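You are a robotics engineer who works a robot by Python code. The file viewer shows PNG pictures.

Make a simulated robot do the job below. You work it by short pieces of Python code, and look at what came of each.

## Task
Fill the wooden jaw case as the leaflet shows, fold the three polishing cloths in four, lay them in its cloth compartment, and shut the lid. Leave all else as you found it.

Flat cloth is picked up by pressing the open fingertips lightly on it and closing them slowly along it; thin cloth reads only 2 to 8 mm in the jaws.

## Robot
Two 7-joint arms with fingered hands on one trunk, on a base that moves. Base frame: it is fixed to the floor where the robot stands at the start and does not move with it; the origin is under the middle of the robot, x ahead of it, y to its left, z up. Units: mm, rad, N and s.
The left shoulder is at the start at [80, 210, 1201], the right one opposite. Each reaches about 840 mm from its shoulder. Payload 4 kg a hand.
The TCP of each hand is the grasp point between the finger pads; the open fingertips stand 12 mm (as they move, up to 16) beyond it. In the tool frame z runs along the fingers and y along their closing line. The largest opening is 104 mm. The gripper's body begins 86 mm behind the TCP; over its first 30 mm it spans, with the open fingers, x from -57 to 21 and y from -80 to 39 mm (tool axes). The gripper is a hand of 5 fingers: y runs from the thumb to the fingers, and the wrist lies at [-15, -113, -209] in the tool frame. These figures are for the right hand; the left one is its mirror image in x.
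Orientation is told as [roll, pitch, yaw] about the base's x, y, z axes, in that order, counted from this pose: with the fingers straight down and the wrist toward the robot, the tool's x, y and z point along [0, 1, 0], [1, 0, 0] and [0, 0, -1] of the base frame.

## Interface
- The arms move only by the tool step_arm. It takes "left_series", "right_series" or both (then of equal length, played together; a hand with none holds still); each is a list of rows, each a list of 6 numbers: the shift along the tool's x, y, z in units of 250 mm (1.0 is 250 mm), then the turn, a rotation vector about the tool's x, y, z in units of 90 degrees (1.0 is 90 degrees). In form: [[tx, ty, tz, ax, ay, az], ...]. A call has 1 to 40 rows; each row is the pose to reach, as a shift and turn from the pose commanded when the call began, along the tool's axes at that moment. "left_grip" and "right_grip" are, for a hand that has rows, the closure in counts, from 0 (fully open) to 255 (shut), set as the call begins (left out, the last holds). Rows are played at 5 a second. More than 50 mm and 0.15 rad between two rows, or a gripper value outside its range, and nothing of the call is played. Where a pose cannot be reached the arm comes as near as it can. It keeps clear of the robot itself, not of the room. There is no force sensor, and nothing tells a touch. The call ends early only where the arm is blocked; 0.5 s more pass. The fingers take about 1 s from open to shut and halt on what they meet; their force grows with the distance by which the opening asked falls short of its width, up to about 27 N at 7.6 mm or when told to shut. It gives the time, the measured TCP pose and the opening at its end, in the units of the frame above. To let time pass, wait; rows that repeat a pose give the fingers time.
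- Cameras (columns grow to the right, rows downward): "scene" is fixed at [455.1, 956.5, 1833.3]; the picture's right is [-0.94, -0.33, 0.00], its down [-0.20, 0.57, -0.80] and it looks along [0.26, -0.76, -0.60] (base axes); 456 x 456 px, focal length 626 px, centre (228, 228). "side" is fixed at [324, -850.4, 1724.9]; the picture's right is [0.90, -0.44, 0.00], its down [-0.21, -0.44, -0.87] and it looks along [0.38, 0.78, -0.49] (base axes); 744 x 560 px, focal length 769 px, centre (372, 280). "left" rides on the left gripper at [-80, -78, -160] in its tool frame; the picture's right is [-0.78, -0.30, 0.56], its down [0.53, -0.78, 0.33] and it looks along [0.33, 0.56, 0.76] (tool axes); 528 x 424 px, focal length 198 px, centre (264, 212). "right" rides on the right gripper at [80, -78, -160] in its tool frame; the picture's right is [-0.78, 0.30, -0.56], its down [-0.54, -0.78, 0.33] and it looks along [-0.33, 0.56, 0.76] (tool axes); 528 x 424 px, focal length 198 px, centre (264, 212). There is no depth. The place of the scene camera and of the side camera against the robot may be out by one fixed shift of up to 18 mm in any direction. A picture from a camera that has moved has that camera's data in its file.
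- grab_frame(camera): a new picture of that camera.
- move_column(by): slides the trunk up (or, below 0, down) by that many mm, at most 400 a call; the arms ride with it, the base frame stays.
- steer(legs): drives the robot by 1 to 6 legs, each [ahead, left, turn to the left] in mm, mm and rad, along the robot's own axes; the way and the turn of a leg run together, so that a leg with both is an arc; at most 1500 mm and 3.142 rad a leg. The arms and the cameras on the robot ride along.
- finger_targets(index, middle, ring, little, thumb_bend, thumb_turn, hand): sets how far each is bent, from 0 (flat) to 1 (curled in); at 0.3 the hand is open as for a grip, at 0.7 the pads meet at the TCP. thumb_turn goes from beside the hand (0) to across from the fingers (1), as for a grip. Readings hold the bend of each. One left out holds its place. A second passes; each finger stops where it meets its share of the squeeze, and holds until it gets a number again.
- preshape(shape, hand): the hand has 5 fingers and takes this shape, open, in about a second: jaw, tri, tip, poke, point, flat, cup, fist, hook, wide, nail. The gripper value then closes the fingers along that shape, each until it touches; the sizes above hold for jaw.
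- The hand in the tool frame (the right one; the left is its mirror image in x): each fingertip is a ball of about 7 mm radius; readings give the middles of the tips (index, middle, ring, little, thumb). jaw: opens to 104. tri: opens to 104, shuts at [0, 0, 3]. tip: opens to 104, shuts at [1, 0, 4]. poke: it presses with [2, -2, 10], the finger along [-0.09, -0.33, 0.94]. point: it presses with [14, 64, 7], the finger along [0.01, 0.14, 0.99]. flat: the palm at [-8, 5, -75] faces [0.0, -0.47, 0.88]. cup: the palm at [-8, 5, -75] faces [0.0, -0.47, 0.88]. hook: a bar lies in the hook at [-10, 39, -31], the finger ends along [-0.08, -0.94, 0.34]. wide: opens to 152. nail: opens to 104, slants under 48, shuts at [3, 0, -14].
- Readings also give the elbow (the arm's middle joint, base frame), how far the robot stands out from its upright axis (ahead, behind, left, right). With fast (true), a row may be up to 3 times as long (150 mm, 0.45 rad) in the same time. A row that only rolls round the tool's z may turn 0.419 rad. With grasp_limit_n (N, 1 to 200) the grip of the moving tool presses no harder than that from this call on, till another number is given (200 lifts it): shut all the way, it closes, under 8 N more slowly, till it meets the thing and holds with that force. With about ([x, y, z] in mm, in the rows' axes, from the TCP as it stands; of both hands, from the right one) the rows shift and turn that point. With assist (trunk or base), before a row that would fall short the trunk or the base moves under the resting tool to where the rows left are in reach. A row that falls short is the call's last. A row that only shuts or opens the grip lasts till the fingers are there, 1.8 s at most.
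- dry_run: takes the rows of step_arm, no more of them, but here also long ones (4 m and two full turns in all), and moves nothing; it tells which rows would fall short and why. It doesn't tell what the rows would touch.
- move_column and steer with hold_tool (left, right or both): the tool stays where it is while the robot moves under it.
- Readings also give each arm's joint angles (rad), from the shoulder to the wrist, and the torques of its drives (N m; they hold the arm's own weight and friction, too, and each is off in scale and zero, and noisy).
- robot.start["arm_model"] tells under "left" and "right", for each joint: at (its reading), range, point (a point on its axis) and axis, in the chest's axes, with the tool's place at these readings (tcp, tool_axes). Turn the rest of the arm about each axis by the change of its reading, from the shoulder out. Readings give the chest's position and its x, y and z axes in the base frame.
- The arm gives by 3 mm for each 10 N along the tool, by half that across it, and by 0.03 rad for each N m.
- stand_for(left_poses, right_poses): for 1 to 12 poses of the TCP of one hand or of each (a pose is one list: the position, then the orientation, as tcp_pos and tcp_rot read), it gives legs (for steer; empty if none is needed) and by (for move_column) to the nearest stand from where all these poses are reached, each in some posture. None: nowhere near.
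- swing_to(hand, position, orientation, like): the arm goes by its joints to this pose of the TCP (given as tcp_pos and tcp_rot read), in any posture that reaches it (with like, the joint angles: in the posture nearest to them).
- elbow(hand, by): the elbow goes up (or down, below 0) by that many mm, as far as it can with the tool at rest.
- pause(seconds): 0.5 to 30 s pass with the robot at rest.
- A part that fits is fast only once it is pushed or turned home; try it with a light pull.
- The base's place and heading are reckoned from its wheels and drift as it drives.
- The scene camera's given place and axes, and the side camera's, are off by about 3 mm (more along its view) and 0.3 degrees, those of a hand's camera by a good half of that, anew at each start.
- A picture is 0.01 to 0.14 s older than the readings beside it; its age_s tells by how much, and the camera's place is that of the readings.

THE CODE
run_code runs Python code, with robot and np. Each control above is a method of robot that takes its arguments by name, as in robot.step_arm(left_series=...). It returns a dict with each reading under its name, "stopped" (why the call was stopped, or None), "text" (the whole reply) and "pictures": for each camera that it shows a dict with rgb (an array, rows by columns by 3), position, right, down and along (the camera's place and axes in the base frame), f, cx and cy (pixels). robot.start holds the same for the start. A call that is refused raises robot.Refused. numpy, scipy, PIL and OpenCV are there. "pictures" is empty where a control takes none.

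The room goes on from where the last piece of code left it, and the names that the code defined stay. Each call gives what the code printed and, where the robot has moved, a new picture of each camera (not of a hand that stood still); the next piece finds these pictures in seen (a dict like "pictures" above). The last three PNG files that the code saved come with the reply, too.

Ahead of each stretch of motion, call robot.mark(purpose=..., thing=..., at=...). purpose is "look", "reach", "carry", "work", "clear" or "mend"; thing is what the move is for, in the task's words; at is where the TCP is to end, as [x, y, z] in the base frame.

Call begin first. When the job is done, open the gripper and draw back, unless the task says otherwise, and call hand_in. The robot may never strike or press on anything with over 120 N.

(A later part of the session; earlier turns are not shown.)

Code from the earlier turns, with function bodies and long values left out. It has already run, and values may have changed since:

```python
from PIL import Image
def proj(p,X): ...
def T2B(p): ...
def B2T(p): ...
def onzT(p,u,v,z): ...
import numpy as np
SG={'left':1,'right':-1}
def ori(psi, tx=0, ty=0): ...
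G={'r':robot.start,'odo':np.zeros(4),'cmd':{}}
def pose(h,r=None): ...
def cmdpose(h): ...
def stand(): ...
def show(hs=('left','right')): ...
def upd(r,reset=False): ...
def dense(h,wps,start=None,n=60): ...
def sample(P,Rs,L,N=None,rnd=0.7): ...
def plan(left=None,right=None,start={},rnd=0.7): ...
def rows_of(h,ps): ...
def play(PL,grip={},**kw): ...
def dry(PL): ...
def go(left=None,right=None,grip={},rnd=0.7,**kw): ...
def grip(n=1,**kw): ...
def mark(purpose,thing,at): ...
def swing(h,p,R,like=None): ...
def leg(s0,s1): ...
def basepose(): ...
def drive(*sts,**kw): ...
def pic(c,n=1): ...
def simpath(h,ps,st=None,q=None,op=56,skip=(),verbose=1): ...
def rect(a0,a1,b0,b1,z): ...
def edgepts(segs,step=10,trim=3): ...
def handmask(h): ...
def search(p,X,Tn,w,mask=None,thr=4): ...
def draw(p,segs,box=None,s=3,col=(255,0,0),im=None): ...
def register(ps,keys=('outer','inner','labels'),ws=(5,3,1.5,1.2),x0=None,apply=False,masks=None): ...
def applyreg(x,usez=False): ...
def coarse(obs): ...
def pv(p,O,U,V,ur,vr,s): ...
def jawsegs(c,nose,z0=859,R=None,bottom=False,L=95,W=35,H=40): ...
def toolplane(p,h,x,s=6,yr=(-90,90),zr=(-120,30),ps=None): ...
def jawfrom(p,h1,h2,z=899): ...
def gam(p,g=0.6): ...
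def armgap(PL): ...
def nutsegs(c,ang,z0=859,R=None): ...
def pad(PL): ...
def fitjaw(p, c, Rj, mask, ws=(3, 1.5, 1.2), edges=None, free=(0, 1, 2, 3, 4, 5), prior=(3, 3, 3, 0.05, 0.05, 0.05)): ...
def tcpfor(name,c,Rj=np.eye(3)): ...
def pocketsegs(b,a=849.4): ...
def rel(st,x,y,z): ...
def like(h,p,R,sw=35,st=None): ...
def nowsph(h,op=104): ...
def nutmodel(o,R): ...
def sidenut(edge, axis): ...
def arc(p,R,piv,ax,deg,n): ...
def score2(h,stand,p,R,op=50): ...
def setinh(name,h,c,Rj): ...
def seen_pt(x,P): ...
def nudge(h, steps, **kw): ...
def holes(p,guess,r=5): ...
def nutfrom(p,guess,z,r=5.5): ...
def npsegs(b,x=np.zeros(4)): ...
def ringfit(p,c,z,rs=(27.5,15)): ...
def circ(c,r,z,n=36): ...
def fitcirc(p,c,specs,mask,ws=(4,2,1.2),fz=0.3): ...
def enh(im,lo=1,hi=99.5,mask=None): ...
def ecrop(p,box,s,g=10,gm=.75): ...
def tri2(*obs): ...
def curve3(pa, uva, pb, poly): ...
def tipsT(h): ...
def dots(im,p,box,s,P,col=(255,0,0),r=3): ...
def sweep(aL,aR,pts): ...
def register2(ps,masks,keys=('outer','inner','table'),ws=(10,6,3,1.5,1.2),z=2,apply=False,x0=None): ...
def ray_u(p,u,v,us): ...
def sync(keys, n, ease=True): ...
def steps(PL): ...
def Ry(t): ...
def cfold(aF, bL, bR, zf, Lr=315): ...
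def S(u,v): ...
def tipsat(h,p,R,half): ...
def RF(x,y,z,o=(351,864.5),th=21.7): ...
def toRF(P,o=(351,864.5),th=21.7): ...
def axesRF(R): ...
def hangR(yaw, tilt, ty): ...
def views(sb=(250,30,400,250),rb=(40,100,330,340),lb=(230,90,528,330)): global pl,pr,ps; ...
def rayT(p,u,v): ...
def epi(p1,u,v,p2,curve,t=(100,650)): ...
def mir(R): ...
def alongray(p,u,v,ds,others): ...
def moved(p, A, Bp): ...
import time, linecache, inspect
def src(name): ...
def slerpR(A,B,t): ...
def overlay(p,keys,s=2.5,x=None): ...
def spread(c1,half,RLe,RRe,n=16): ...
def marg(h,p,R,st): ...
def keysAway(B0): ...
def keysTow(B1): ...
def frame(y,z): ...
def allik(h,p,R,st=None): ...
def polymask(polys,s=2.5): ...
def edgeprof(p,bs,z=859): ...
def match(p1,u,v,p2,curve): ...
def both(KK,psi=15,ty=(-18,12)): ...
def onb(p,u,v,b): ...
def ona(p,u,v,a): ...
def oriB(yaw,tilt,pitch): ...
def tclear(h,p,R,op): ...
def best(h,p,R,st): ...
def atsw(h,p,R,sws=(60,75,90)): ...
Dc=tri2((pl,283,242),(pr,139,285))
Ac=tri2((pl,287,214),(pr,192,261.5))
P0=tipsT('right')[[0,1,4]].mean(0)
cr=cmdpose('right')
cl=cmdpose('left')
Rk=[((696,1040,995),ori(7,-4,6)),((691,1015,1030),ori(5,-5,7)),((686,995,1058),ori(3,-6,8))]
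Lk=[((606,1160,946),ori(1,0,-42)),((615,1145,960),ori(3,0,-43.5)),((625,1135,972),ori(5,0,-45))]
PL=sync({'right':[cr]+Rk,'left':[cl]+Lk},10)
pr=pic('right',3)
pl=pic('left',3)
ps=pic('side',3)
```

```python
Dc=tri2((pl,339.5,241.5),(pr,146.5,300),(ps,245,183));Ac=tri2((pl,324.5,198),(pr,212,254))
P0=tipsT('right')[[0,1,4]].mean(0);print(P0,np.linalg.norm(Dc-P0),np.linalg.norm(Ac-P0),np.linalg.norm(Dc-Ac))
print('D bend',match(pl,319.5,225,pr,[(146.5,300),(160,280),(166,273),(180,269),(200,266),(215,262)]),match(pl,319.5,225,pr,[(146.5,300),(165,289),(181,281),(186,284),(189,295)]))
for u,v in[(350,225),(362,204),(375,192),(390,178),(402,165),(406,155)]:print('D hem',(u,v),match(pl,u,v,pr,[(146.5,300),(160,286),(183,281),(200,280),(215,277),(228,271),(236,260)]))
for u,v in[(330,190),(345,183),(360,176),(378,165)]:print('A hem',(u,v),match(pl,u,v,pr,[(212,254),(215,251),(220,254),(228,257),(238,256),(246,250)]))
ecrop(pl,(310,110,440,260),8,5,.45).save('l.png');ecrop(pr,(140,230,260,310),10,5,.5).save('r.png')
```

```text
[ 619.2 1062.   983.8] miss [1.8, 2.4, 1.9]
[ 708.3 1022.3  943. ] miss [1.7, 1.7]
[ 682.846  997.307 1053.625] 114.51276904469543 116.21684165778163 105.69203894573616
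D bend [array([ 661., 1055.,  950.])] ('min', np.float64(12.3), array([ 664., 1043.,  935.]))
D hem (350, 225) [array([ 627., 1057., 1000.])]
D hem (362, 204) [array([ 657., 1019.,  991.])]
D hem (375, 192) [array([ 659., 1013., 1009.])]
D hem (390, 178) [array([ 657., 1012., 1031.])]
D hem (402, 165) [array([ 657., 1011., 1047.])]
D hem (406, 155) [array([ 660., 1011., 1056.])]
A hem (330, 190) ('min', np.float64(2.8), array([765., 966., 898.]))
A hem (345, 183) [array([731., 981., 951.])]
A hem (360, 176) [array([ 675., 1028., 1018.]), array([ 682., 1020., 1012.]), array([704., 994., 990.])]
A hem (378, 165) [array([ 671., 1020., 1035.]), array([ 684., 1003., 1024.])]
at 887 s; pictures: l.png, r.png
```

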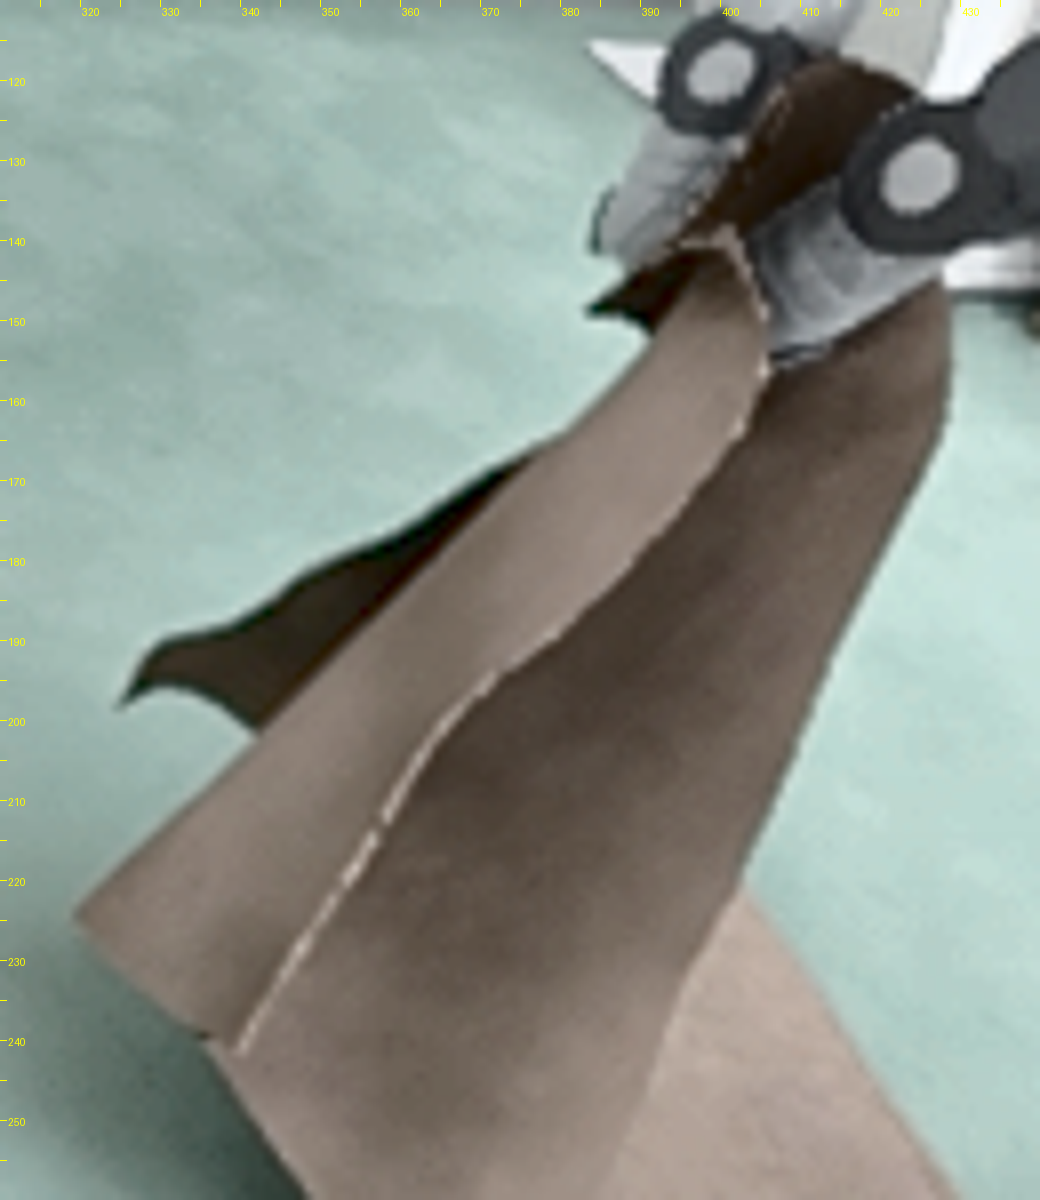

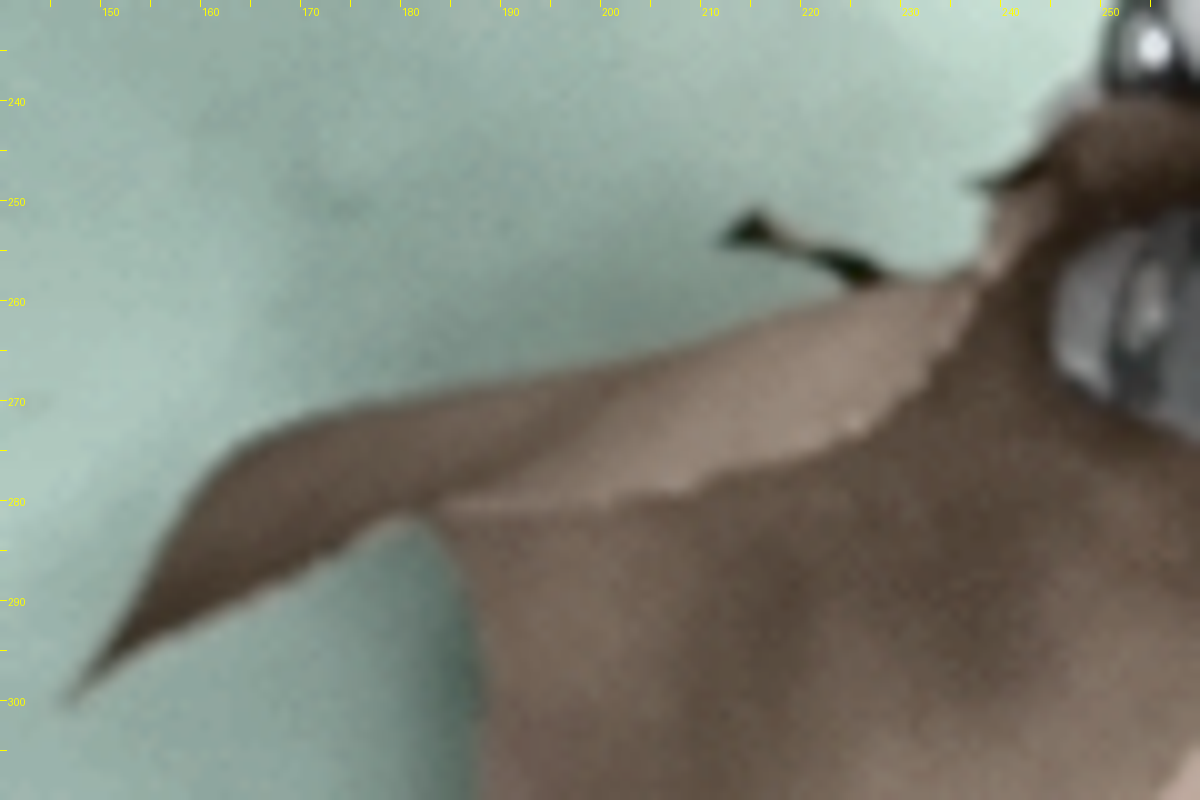

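```python
cr=cmdpose('right')
for da in(0,30,50):
  Pr=cr[0]+[da,-da*.3,0];tg=Dc+[da,-da*.3,0]+np.array([.885,-.466,0])*21
  res=[]
  for psi in(20,32,45):
    for tx in(0,12):
      for ty in(-40,-50,-60):
        R=ori(psi,tx,ty);m,q=best('left',tg,R,stand())
        if q is None:continue
        g=armgap({'left':[(tg,R)],'right':[(Pr,cr[1])]})[0];res.append((round(min(m*100,g)),(psi,tx,ty),m,g,q))
  res.sort(key=lambda r:-r[0]);print(da,tg.round())
  for r in res[:4]:print('   ',r)
```

```text
0 [ 638. 1052.  984.]
    (70, (20, 12, -60), np.float64(0.7), 71, array([ 1.16,  0.44, -0.84,  1.72,  1.19, -1.26,  0.47]))
    (50, (32, 12, -60), np.float64(0.5), 69, array([ 1.37,  0.36, -1.09,  1.88,  0.98, -1.11,  0.7 ]))
    (47, (20, 0, -50), np.float64(0.6), 47, array([ 1.27,  0.38, -1.03,  1.93,  0.82, -1.16,  0.65]))
    (45, (45, 12, -60), np.float64(0.45), 62, array([ 1.42,  1.31, -2.  ,  2.02,  0.11, -0.47,  2.52]))
30 [ 668. 1043.  984.]
    (71, (20, 12, -60), np.float64(0.8), 71, array([ 1.  ,  0.49, -0.75,  1.63,  1.17, -1.21,  0.49]))
    (69, (32, 12, -60), np.float64(0.72), 69, array([ 1.15,  0.4 , -0.94,  1.79,  0.95, -1.07,  0.73]))
    (66, (20, 0, -60), np.float64(0.66), 73, array([ 1.21,  0.38, -0.99,  1.79,  0.98, -0.99,  0.6 ]))
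    (56, (45, 12, -60), np.float64(0.56), 62, array([ 1.31,  0.34, -1.2 ,  1.93,  0.6 , -0.95,  1.08]))
50 [ 688. 1037.  984.]
    (73, (20, 0, -60), np.float64(0.79), 73, array([ 1.07,  0.41, -0.9 ,  1.73,  0.96, -0.97,  0.62]))
    (71, (20, 12, -60), np.float64(0.83), 71, array([ 0.91,  0.53, -0.69,  1.56,  1.15, -1.18,  0.49]))
    (69, (32, 12, -60), np.float64(0.84), 69, array([ 1.02,  0.44, -0.85,  1.73,  0.93, -1.04,  0.75]))
    (67, (32, 0, -60), np.float64(0.67), 71, array([ 1.2 ,  0.35, -1.12,  1.86,  0.61, -0.86,  0.97]))
at 887 s; pictures: none, as the robot has not moved
```

```python
cr=cmdpose('right');cl=cmdpose('left')
PL=sync({'right':[cr,((700,985,1062),ori(-24,-6,8))],'left':[cl,((622,1140,990),ori(26,-5,-55))]},7)
print(armgap(PL));steps(PL)
for h in PL:assert simpath(h,PL[h],op=37) is not None
mark('mend','brown polishing cloth, take a corner to fold afresh',(665,1060,990))
play(PL);show();time.sleep(2)
pr=pic('right',3);pl=pic('left',3);ps=pic('side',3)
ecrop(pl,(240,80,440,310),5,10,.5).save('l.png');ecrop(pr,(120,200,320,380),6).save('r.png');ecrop(ps,(210,130,320,240),8).save('s.png')
```

```text
[113, 113, 114, 117, 122, 128, 130]
right max mm 3.1 max rad 0.084
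left max mm 3.4 max rad 0.084
right rows 7 clear (186.8, 'table', 6, 0) margin (0.28, 6, 6) end sw 57 [-0.38  1.37 -1.02  0.98  0.31 -1.73  1.47]
left rows 7 clear (98.6, 'table', 3, 0) margin (0.54, 1, 6) end sw 9 [ 1.32  0.22 -0.73  1.94  0.91 -1.22  0.43]
left joints allow a turn about the tool's z of: [3.316, -2.443] | right joints allow a turn about the tool's z of: [0.698, -2.443]
t 888.9 stopped None stand [ 119.3  864.    -2.  1220.5]
left [ 622.7 1141.4  988.7] [ 25.4  -5.7 -55. ] open 37.3 tri q [1.354, 0.223, -0.763, 1.939, 0.913, -1.204, 0.431] elb [ 203. 1126.  925.]
right [ 698.5  986.  1061.1] [-23.9  -6.1   8. ] open 0.0 tri q [-0.363, 1.389, -1.066, 0.997, 0.356, -1.726, 1.497] elb [ 474.  726. 1158.]
at 889 s; pictures: scene, right, left, side, l.png, r.png, s.png
```

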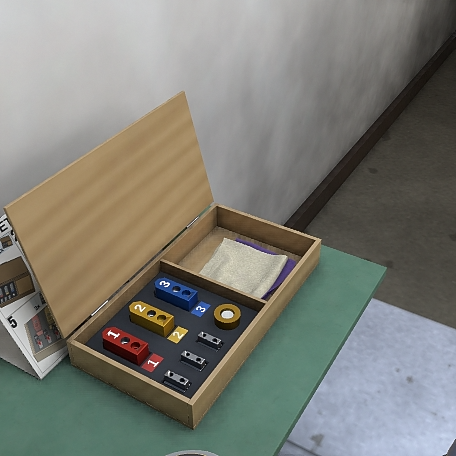

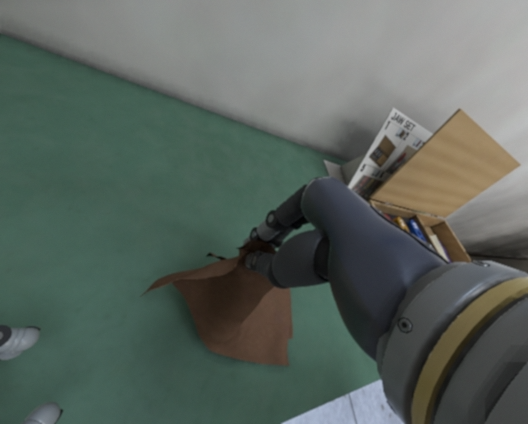

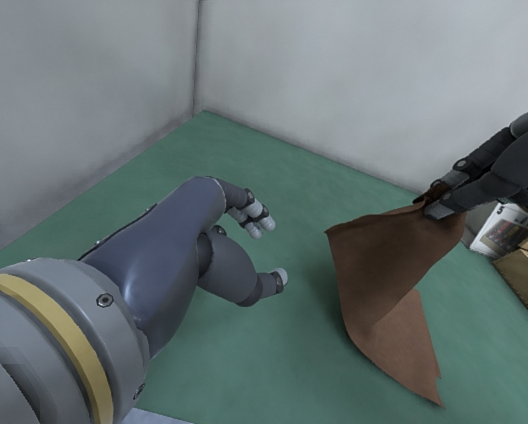

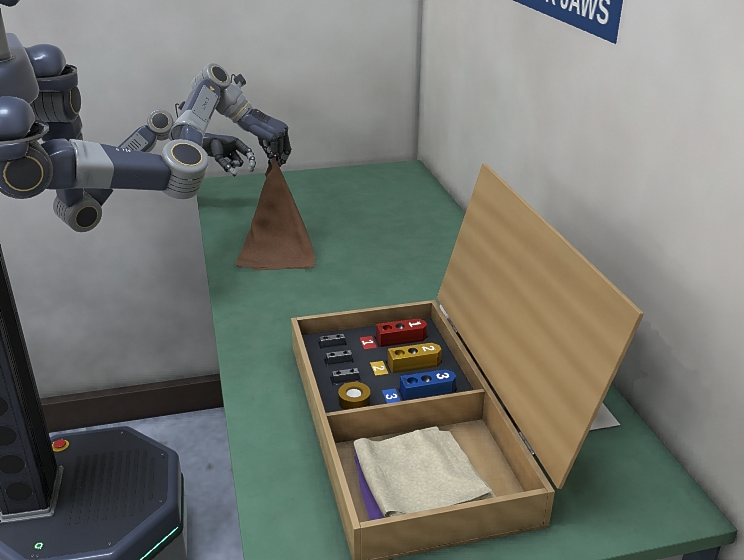

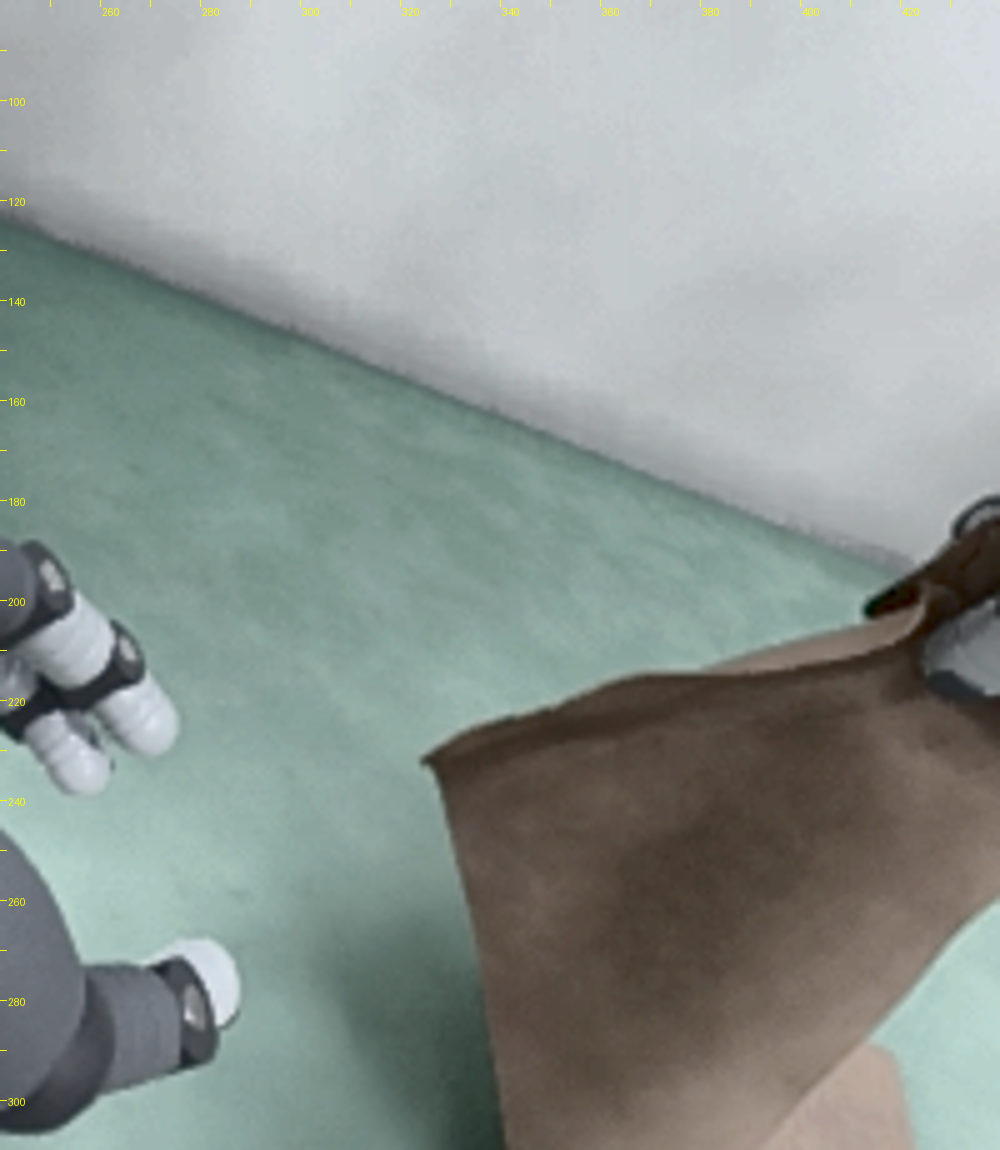

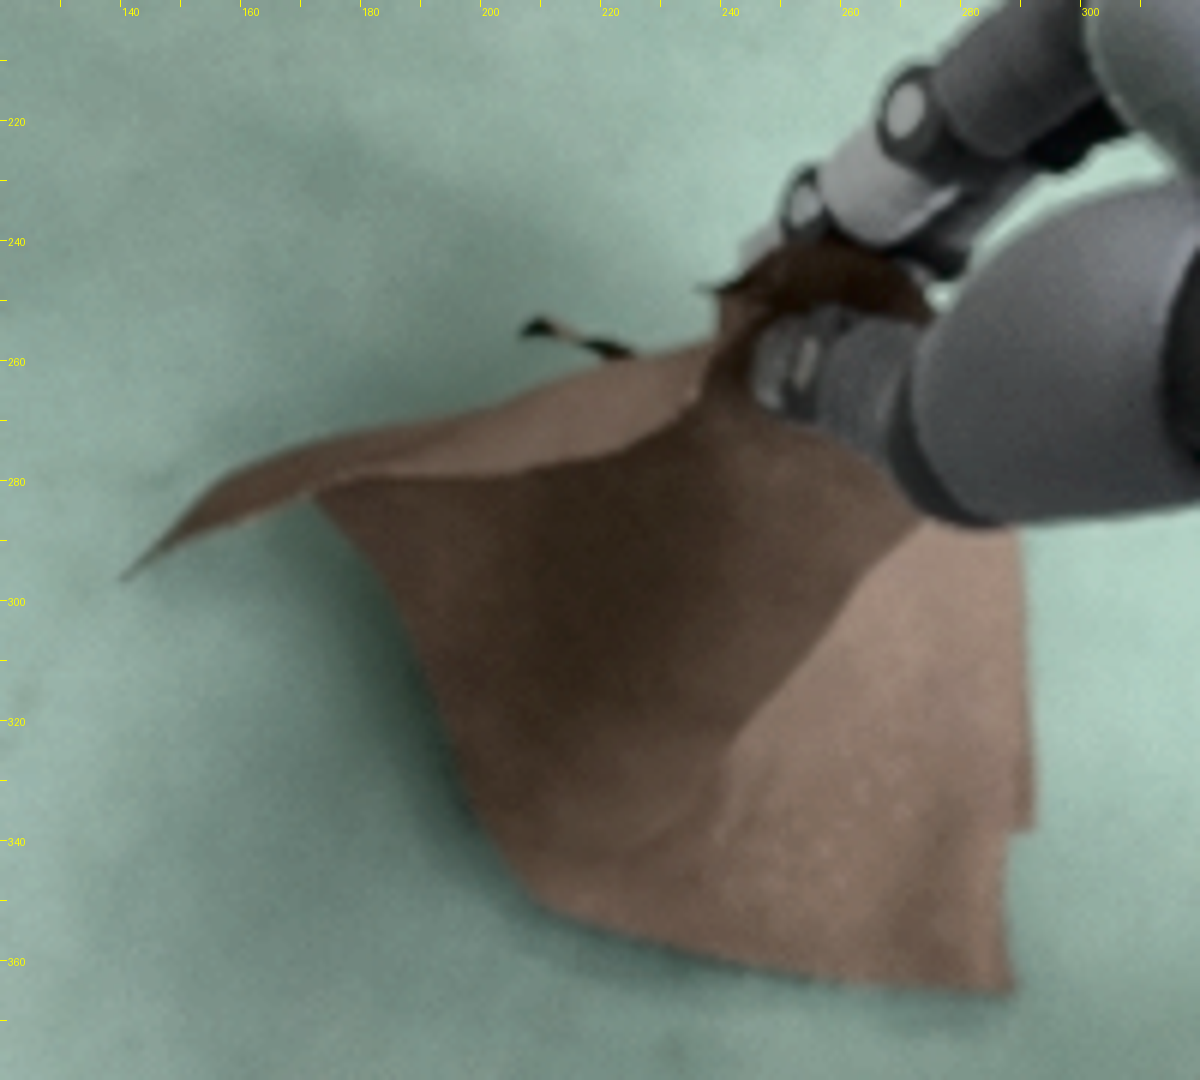

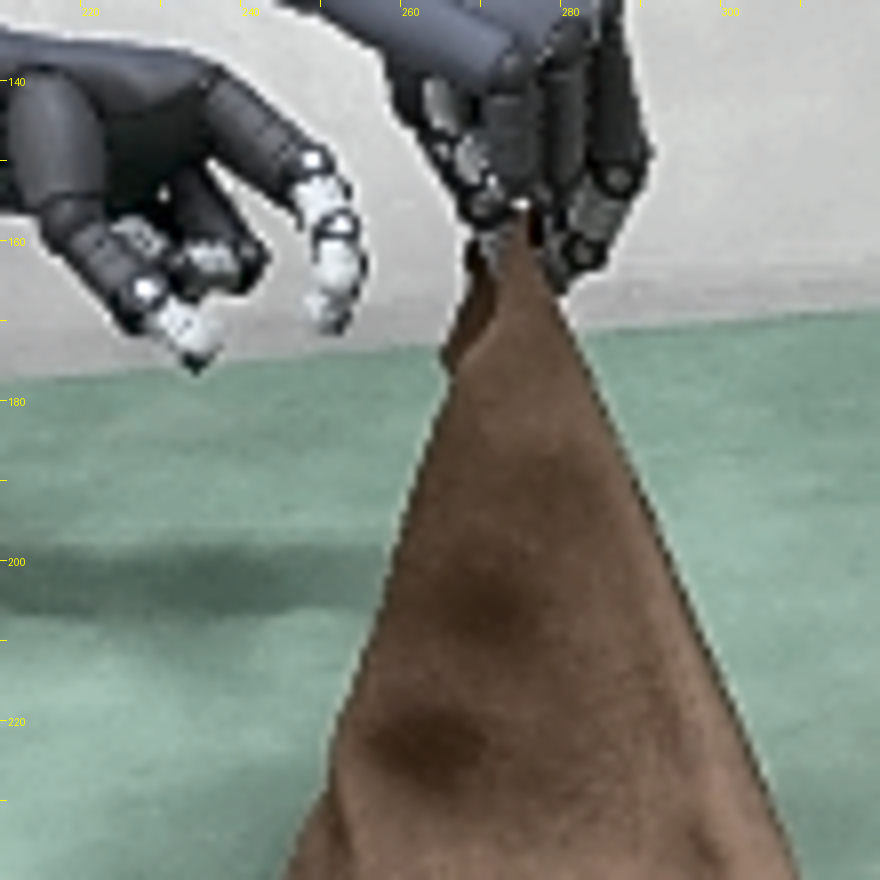

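```python
import time
for n in ['pic','ecrop','tri2','match','tipsT','tipsat','proj','armgap','plan','sync','play','grip','spread','ori','show','dry']:
    try: src(n)
    except Exception as e: print(n,e)
show(['left','right'])
```

```text
t 888.9 stopped None stand [ 119.3  864.    -2.  1220.5]
left [ 622.7 1141.4  988.7] [ 25.4  -5.7 -55. ] open 37.3 tri q [1.354, 0.223, -0.763, 1.939, 0.913, -1.204, 0.431] elb [ 203. 1126.  925.]
right [ 698.5  986.  1061.1] [-23.9  -6.1   8. ] open 0.0 tri q [-0.363, 1.389, -1.066, 0.997, 0.356, -1.726, 1.497] elb [ 474.  726. 1158.]
at 889 s; pictures: none, as the robot has not moved
```

```python
for n in ['pic','ecrop','tri2','match','tipsT','tipsat','proj','armgap','plan','sync','play','grip','spread','ori','show','dry','frame','simpath','best','onzT','ortho','mark','drive','steps','handclear']:
    try: 
        s=src(n)
        if s: print(s)
    except Exception as e: print(n,e)
```

```text
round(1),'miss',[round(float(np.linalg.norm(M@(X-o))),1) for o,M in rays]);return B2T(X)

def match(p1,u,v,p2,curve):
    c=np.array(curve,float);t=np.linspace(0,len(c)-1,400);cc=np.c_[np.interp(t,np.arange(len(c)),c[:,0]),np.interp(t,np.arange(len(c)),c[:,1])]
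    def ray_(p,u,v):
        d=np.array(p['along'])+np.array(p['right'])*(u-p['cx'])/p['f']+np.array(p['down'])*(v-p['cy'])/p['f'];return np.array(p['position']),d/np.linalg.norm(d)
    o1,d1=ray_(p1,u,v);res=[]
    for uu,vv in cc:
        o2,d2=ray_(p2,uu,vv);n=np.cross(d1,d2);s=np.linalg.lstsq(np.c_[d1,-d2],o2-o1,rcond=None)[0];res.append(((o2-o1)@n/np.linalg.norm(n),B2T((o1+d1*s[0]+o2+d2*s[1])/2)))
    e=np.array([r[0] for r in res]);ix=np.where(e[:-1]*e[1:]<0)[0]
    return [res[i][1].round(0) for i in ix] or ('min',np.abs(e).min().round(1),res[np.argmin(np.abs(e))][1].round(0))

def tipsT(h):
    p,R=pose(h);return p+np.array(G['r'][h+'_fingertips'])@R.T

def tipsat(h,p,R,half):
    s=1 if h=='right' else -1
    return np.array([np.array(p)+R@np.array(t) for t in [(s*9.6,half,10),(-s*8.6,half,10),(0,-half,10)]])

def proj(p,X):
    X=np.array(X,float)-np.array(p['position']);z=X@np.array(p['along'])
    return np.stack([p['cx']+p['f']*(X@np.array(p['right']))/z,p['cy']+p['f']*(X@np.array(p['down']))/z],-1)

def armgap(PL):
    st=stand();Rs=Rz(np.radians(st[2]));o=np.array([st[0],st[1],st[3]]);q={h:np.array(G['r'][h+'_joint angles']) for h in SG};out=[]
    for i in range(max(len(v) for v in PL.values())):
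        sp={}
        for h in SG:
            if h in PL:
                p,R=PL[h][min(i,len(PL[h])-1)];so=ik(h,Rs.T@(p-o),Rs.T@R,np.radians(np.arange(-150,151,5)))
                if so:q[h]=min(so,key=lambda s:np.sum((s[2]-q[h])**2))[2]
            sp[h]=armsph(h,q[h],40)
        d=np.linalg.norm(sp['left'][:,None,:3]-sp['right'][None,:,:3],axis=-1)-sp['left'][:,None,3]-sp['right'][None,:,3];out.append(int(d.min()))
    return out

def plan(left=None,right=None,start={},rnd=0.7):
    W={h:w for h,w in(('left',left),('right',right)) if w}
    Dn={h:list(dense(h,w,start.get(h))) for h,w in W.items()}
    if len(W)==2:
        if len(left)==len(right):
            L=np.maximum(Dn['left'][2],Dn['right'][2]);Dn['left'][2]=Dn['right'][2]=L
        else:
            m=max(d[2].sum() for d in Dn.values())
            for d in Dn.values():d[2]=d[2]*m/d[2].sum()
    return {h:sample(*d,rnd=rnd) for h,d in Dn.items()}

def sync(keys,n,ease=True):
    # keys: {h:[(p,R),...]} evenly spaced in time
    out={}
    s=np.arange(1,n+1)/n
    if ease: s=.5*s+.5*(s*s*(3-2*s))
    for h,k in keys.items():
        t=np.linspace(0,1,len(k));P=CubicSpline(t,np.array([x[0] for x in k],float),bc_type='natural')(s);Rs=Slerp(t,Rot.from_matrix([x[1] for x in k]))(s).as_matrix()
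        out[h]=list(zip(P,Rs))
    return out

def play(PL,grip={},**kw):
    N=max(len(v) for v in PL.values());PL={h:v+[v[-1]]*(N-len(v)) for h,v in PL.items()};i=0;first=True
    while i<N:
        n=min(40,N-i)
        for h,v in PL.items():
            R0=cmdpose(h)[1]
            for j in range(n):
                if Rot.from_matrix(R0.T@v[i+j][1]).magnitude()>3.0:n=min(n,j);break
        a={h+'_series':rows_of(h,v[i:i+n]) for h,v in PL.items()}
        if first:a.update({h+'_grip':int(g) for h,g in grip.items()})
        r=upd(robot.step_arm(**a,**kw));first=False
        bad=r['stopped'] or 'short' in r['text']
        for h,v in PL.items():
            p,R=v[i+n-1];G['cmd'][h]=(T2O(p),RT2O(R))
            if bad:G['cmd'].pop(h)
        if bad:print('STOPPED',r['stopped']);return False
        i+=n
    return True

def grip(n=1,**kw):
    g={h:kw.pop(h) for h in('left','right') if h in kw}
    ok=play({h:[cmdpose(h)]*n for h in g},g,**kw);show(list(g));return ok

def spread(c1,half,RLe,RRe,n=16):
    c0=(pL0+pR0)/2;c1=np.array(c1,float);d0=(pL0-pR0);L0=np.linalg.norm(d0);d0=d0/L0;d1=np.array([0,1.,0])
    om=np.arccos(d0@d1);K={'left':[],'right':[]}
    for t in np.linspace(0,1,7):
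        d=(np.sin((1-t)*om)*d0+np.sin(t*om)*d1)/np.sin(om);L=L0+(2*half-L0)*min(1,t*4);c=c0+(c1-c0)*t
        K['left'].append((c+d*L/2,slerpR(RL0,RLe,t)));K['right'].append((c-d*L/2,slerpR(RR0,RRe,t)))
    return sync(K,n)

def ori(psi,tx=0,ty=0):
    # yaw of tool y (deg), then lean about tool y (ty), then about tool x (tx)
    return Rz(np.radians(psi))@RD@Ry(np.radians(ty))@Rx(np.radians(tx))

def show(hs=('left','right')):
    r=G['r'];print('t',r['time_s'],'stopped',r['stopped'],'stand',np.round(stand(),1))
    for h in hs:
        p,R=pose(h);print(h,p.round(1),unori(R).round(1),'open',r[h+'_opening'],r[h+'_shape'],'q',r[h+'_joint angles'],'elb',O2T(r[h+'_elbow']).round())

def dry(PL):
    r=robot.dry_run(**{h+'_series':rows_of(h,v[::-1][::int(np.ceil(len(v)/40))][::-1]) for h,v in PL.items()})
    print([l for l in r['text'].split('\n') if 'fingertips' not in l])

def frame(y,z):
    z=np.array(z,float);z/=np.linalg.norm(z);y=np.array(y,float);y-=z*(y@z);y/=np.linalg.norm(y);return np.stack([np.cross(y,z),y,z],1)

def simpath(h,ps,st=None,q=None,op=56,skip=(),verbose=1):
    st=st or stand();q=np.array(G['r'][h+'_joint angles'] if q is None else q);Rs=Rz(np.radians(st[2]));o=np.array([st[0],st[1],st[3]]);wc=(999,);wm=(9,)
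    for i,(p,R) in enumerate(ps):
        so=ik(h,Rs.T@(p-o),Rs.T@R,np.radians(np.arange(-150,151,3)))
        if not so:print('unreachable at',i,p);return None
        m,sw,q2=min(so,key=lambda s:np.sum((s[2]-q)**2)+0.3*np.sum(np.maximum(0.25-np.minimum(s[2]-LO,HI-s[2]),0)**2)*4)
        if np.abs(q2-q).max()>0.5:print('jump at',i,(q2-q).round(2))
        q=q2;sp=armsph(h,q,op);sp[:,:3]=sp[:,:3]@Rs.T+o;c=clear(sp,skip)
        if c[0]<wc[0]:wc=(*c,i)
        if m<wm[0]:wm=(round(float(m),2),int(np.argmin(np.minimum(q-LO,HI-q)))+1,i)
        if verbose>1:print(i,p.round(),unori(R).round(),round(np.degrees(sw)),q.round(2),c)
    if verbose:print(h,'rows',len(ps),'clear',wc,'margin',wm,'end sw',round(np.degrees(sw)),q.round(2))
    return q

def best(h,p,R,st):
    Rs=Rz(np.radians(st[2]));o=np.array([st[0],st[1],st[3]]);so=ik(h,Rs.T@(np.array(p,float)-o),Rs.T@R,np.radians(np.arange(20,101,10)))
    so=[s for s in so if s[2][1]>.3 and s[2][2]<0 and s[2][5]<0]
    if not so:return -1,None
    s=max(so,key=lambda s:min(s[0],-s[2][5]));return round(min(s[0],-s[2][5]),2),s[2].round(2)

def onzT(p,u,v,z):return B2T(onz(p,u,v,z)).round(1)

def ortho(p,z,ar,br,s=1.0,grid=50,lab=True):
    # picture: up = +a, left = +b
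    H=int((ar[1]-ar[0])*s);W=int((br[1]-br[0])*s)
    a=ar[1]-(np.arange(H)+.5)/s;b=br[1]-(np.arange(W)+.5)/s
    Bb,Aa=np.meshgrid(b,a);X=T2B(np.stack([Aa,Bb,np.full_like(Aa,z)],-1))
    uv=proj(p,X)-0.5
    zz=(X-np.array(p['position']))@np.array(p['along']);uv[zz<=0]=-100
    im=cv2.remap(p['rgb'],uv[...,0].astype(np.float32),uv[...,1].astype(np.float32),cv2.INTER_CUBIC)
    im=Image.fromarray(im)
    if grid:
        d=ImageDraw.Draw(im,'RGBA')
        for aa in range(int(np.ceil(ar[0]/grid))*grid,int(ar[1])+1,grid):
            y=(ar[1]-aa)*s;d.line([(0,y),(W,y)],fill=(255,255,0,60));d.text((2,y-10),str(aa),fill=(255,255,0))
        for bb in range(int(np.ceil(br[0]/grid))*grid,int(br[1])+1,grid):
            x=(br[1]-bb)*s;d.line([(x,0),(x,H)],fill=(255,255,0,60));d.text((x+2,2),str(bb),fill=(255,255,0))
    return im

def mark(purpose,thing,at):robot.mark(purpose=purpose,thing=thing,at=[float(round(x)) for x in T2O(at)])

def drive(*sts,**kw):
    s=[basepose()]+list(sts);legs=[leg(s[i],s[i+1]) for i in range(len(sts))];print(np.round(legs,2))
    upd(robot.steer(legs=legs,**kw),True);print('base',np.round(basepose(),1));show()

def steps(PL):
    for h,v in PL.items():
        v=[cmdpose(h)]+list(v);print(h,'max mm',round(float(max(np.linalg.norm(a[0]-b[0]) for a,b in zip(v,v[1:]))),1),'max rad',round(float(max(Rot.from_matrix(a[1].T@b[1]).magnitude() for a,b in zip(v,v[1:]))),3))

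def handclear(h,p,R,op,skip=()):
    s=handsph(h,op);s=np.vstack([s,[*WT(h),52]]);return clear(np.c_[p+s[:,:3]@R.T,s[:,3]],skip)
at 889 s; pictures: none, as the robot has not moved
```

```python
for n in ['pic','ecrop','tri2']:
    print(src(n))
pl=pic('left',3);pr=pic('right',3);ps=pic('side',3)
gam(pl['rgb']) if False else None
Image.fromarray(pl['rgb']).resize((1056,848),Image.LANCZOS).save('a.png')
Image.fromarray(pr['rgb']).resize((1056,848),Image.LANCZOS).save('b.png')
Image.fromarray(ps['rgb']).resize((1116,840),Image.LANCZOS).save('c.png')
```

```text
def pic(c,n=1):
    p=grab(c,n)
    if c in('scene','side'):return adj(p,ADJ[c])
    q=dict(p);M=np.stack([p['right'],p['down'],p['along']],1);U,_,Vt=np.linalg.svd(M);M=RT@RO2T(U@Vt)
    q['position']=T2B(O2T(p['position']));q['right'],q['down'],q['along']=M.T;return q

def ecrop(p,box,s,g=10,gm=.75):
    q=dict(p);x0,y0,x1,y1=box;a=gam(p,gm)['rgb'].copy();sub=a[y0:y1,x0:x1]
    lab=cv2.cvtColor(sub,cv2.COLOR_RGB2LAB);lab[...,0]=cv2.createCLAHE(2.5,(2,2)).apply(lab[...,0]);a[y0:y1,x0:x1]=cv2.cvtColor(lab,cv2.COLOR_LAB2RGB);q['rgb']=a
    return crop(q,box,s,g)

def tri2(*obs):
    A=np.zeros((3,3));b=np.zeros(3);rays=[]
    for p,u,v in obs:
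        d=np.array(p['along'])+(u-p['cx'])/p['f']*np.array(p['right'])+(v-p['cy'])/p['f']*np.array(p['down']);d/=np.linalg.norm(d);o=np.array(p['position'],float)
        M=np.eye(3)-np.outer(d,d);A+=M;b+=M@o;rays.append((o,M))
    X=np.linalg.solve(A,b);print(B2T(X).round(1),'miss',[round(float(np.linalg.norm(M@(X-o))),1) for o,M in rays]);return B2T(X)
at 889 s; pictures: a.png, b.png, c.png
```

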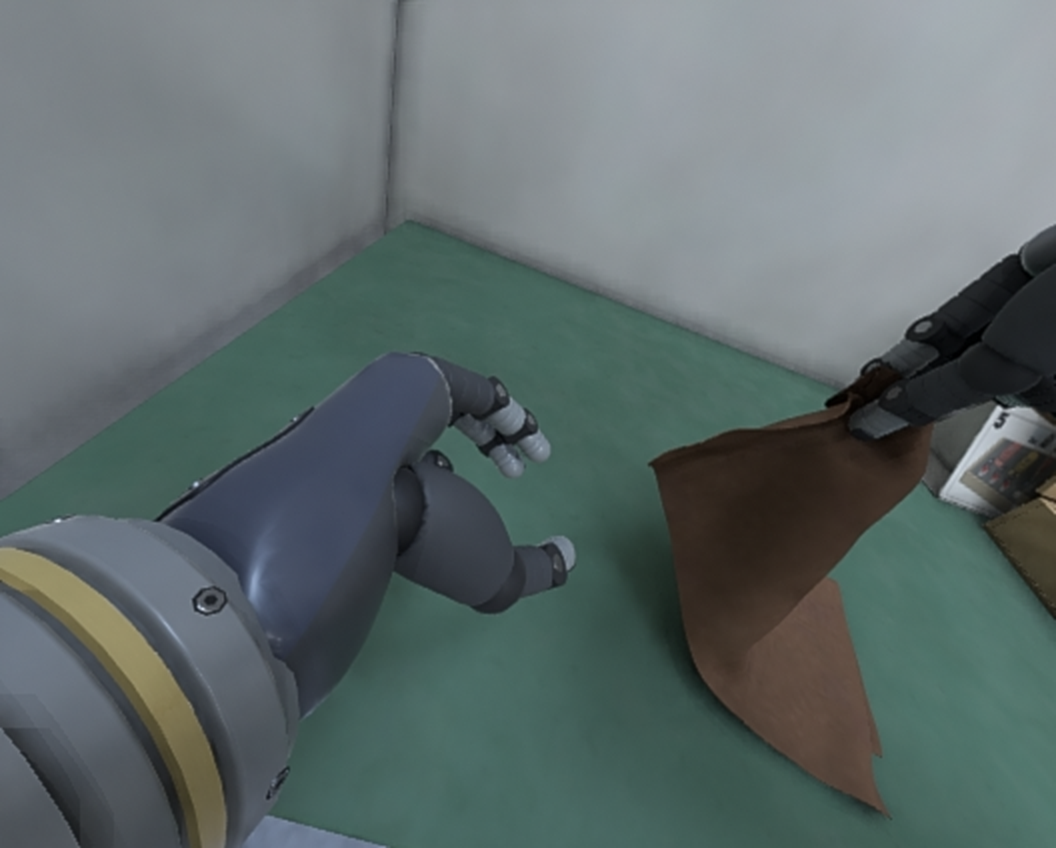

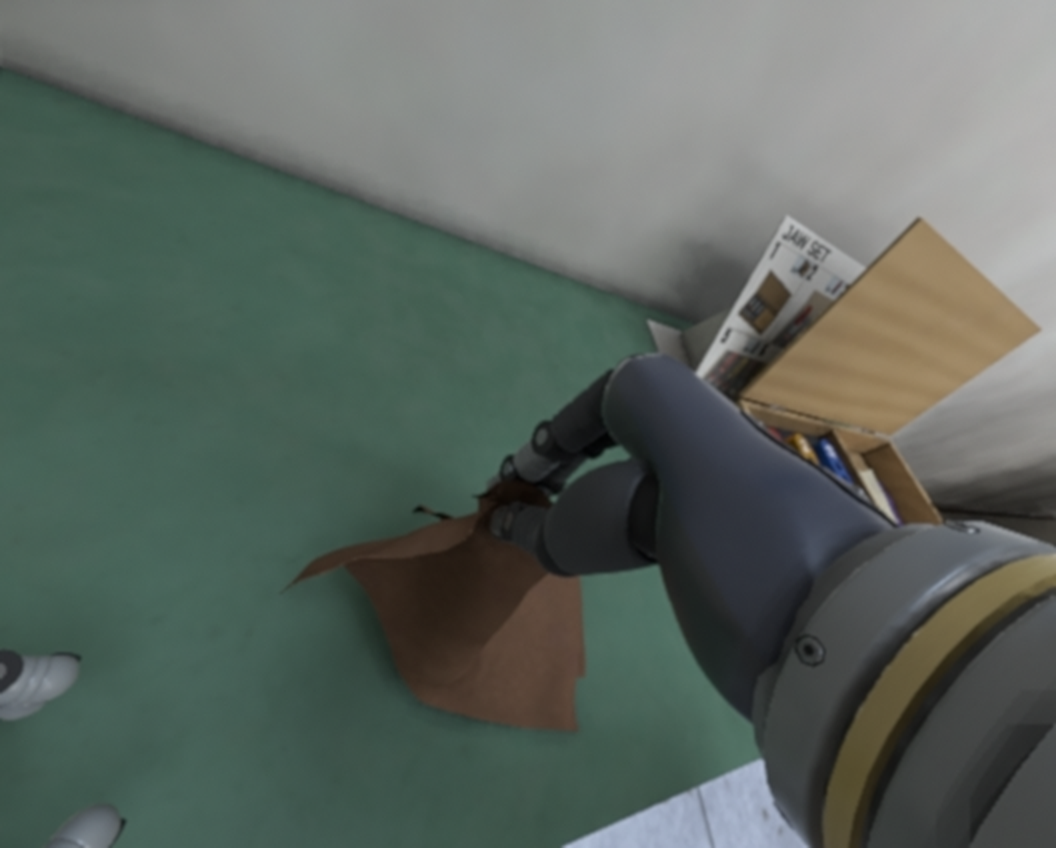

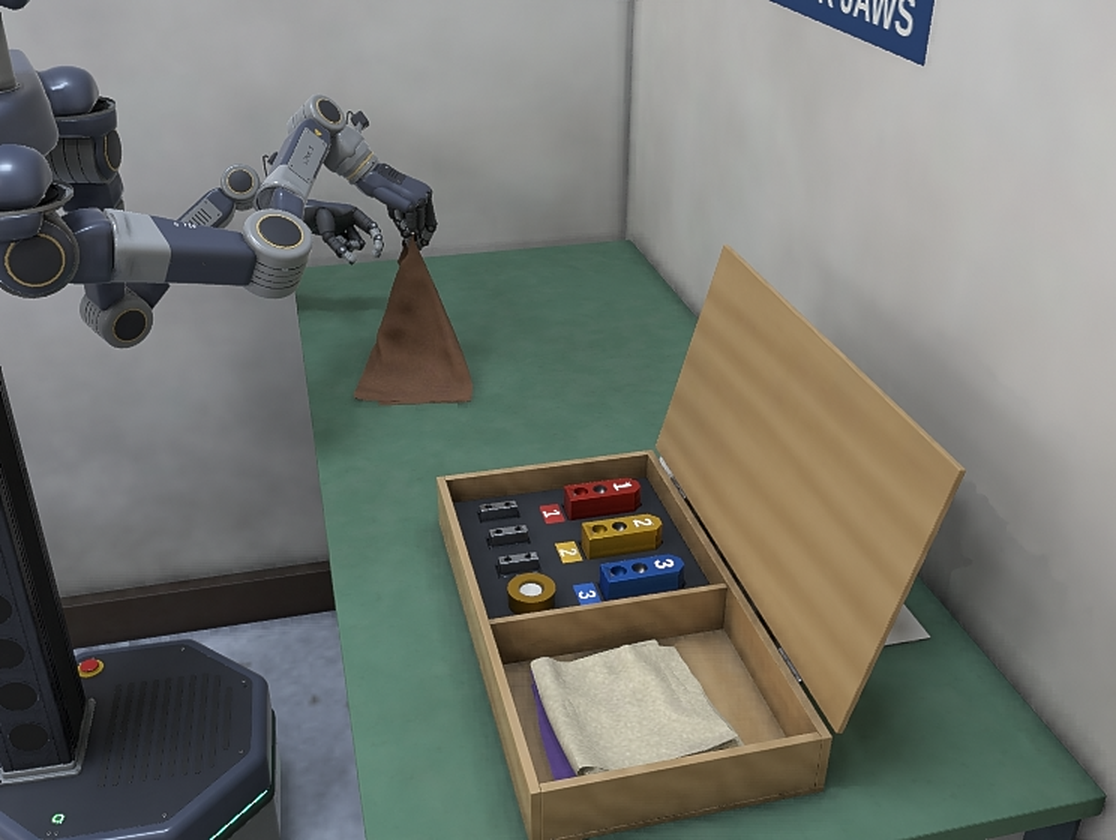

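```python
D=tri2((pl,324,232),(pr,140,296.5))
ecrop(pl,(300,170,480,420),5).save('a.png');ecrop(pr,(125,225,305,375),6).save('b.png')
for u,v in [(330,250),(335,275),(340,305),(345,325)]:
    print((u,v),match(pl,u,v,pr,[(141,296),(152,289),(174,285),(180,295),(196,328),(207,349),(240,360),(288,365)]))
for u,v in [(340,226),(360,217),(380,212),(400,207)]:
    print((u,v),match(pl,u,v,pr,[(141,296),(152,283),(168,274),(200,268),(220,261),(238,257)]))
```

```text
[ 673.  1081.1  991.9] miss [0.1, 0.1]
(330, 250) [array([ 690., 1047.,  949.])]
(335, 275) [array([ 668., 1030.,  929.])]
(340, 305) [array([ 641., 1010.,  905.])]
(345, 325) [array([623., 997., 892.])]
(340, 226) [array([ 694., 1058.,  992.])]
(360, 217) [array([ 689., 1050., 1018.])]
(380, 212) [array([ 688., 1037., 1034.])]
(400, 207) [array([ 691., 1022., 1047.])]
at 889 s; pictures: a.png, b.png
```

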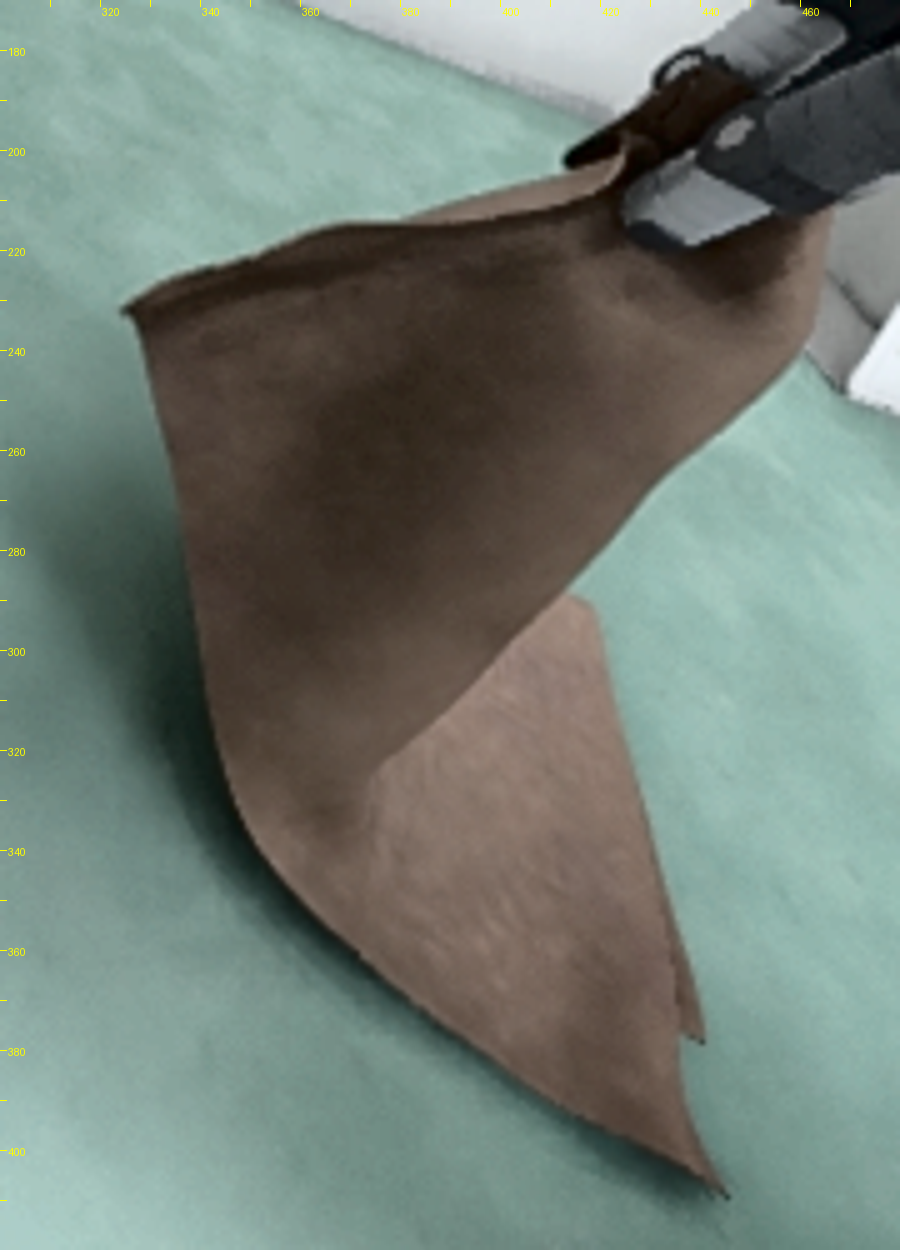

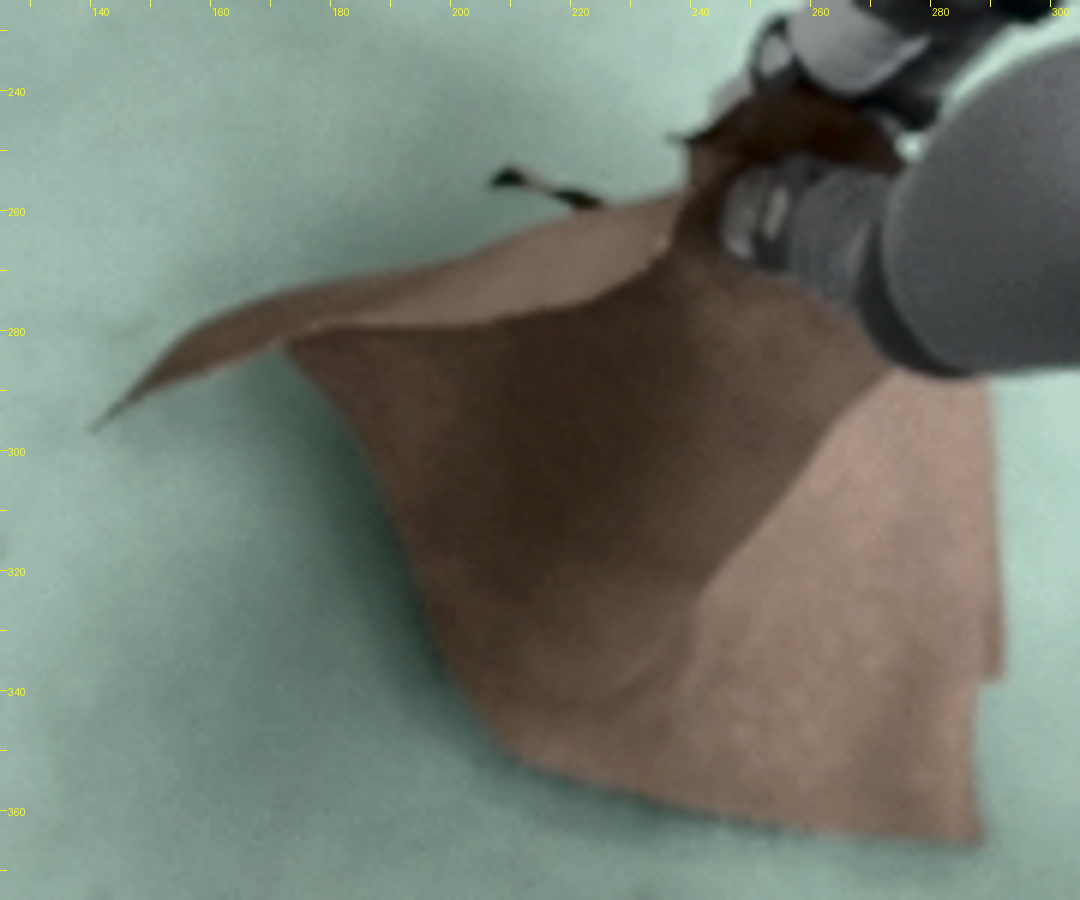

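```python
c1=[(140,296.5),(150,291),(170,283),(178,279),(205,279),(225,273),(237,263)]
c2=[(140,296.5),(147,289),(155,281),(163,277),(172,283),(180,294),(190,312),(200,340),(210,352)]
for u,v in [(330,227),(340,224),(350,220),(365,215),(380,214),(395,214),(415,210)]:print('side',(u,v),match(pl,u,v,pr,c1))
for u,v in [(327,237),(329,246),(331,255),(334,272),(338,295),(345,325)]:print('low',(u,v),match(pl,u,v,pr,c2))
print(tipsT('left').round(),tipsT('right').round())
print(B2T(pr['position']).round(),B2T(pl['position']).round())
print(tri2((pl,446,409),(pr,289,365)),tri2((pl,441,379),(pr,292,338)))
for z in [900,920,940,960]:print(z,onzT(pr,207,255,z),proj(pl,T2B(onzT(pr,207,255,z))).round())
```

```text
side (330, 227) [array([ 672., 1080., 1003.])]
side (340, 224) [array([ 676., 1071., 1009.])]
side (350, 220) [array([ 677., 1064., 1018.])]
side (365, 215) [array([ 680., 1053., 1029.])]
side (380, 214) [array([ 678., 1043., 1038.])]
side (395, 214) [array([ 676., 1032., 1045.])]
side (415, 210) [array([ 680., 1017., 1055.])]
low (327, 237) [array([ 696., 1060.,  964.])]
low (329, 246) [array([ 693., 1051.,  953.])]
low (331, 255) [array([ 686., 1043.,  944.])]
low (334, 272) [array([ 672., 1031.,  929.])]
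low (338, 295) [array([ 651., 1016.,  911.])]
low (345, 325) [array([622., 998., 894.])]
[[ 648. 1147.  996.]
 [ 644. 1156.  981.]
 [ 586. 1189.  999.]
 [ 579. 1200.  993.]
 [ 601. 1125.  987.]] [[ 704.  995. 1059.]
 [ 698.  978. 1056.]
 [ 674.  960. 1121.]
 [ 669.  948. 1124.]
 [ 689.  992. 1056.]]
[ 637. 1077. 1224.] [ 508. 1172. 1142.]
[569.2 850.1 873.3] miss [0.5, 0.5]
[604.8 828.1 863.7] miss [0.7, 0.7]
[569.248 850.053 873.303] [604.842 828.14  863.703]
900 [746.6 995.8 900. ] [340. 249.]
920 [ 739.8 1000.8  920. ] [344. 245.]
940 [ 733.  1005.9  940. ] [349. 240.]
960 [ 726.2 1010.9  960. ] [355. 235.]
at 889 s; pictures: none, as the robot has not moved
```

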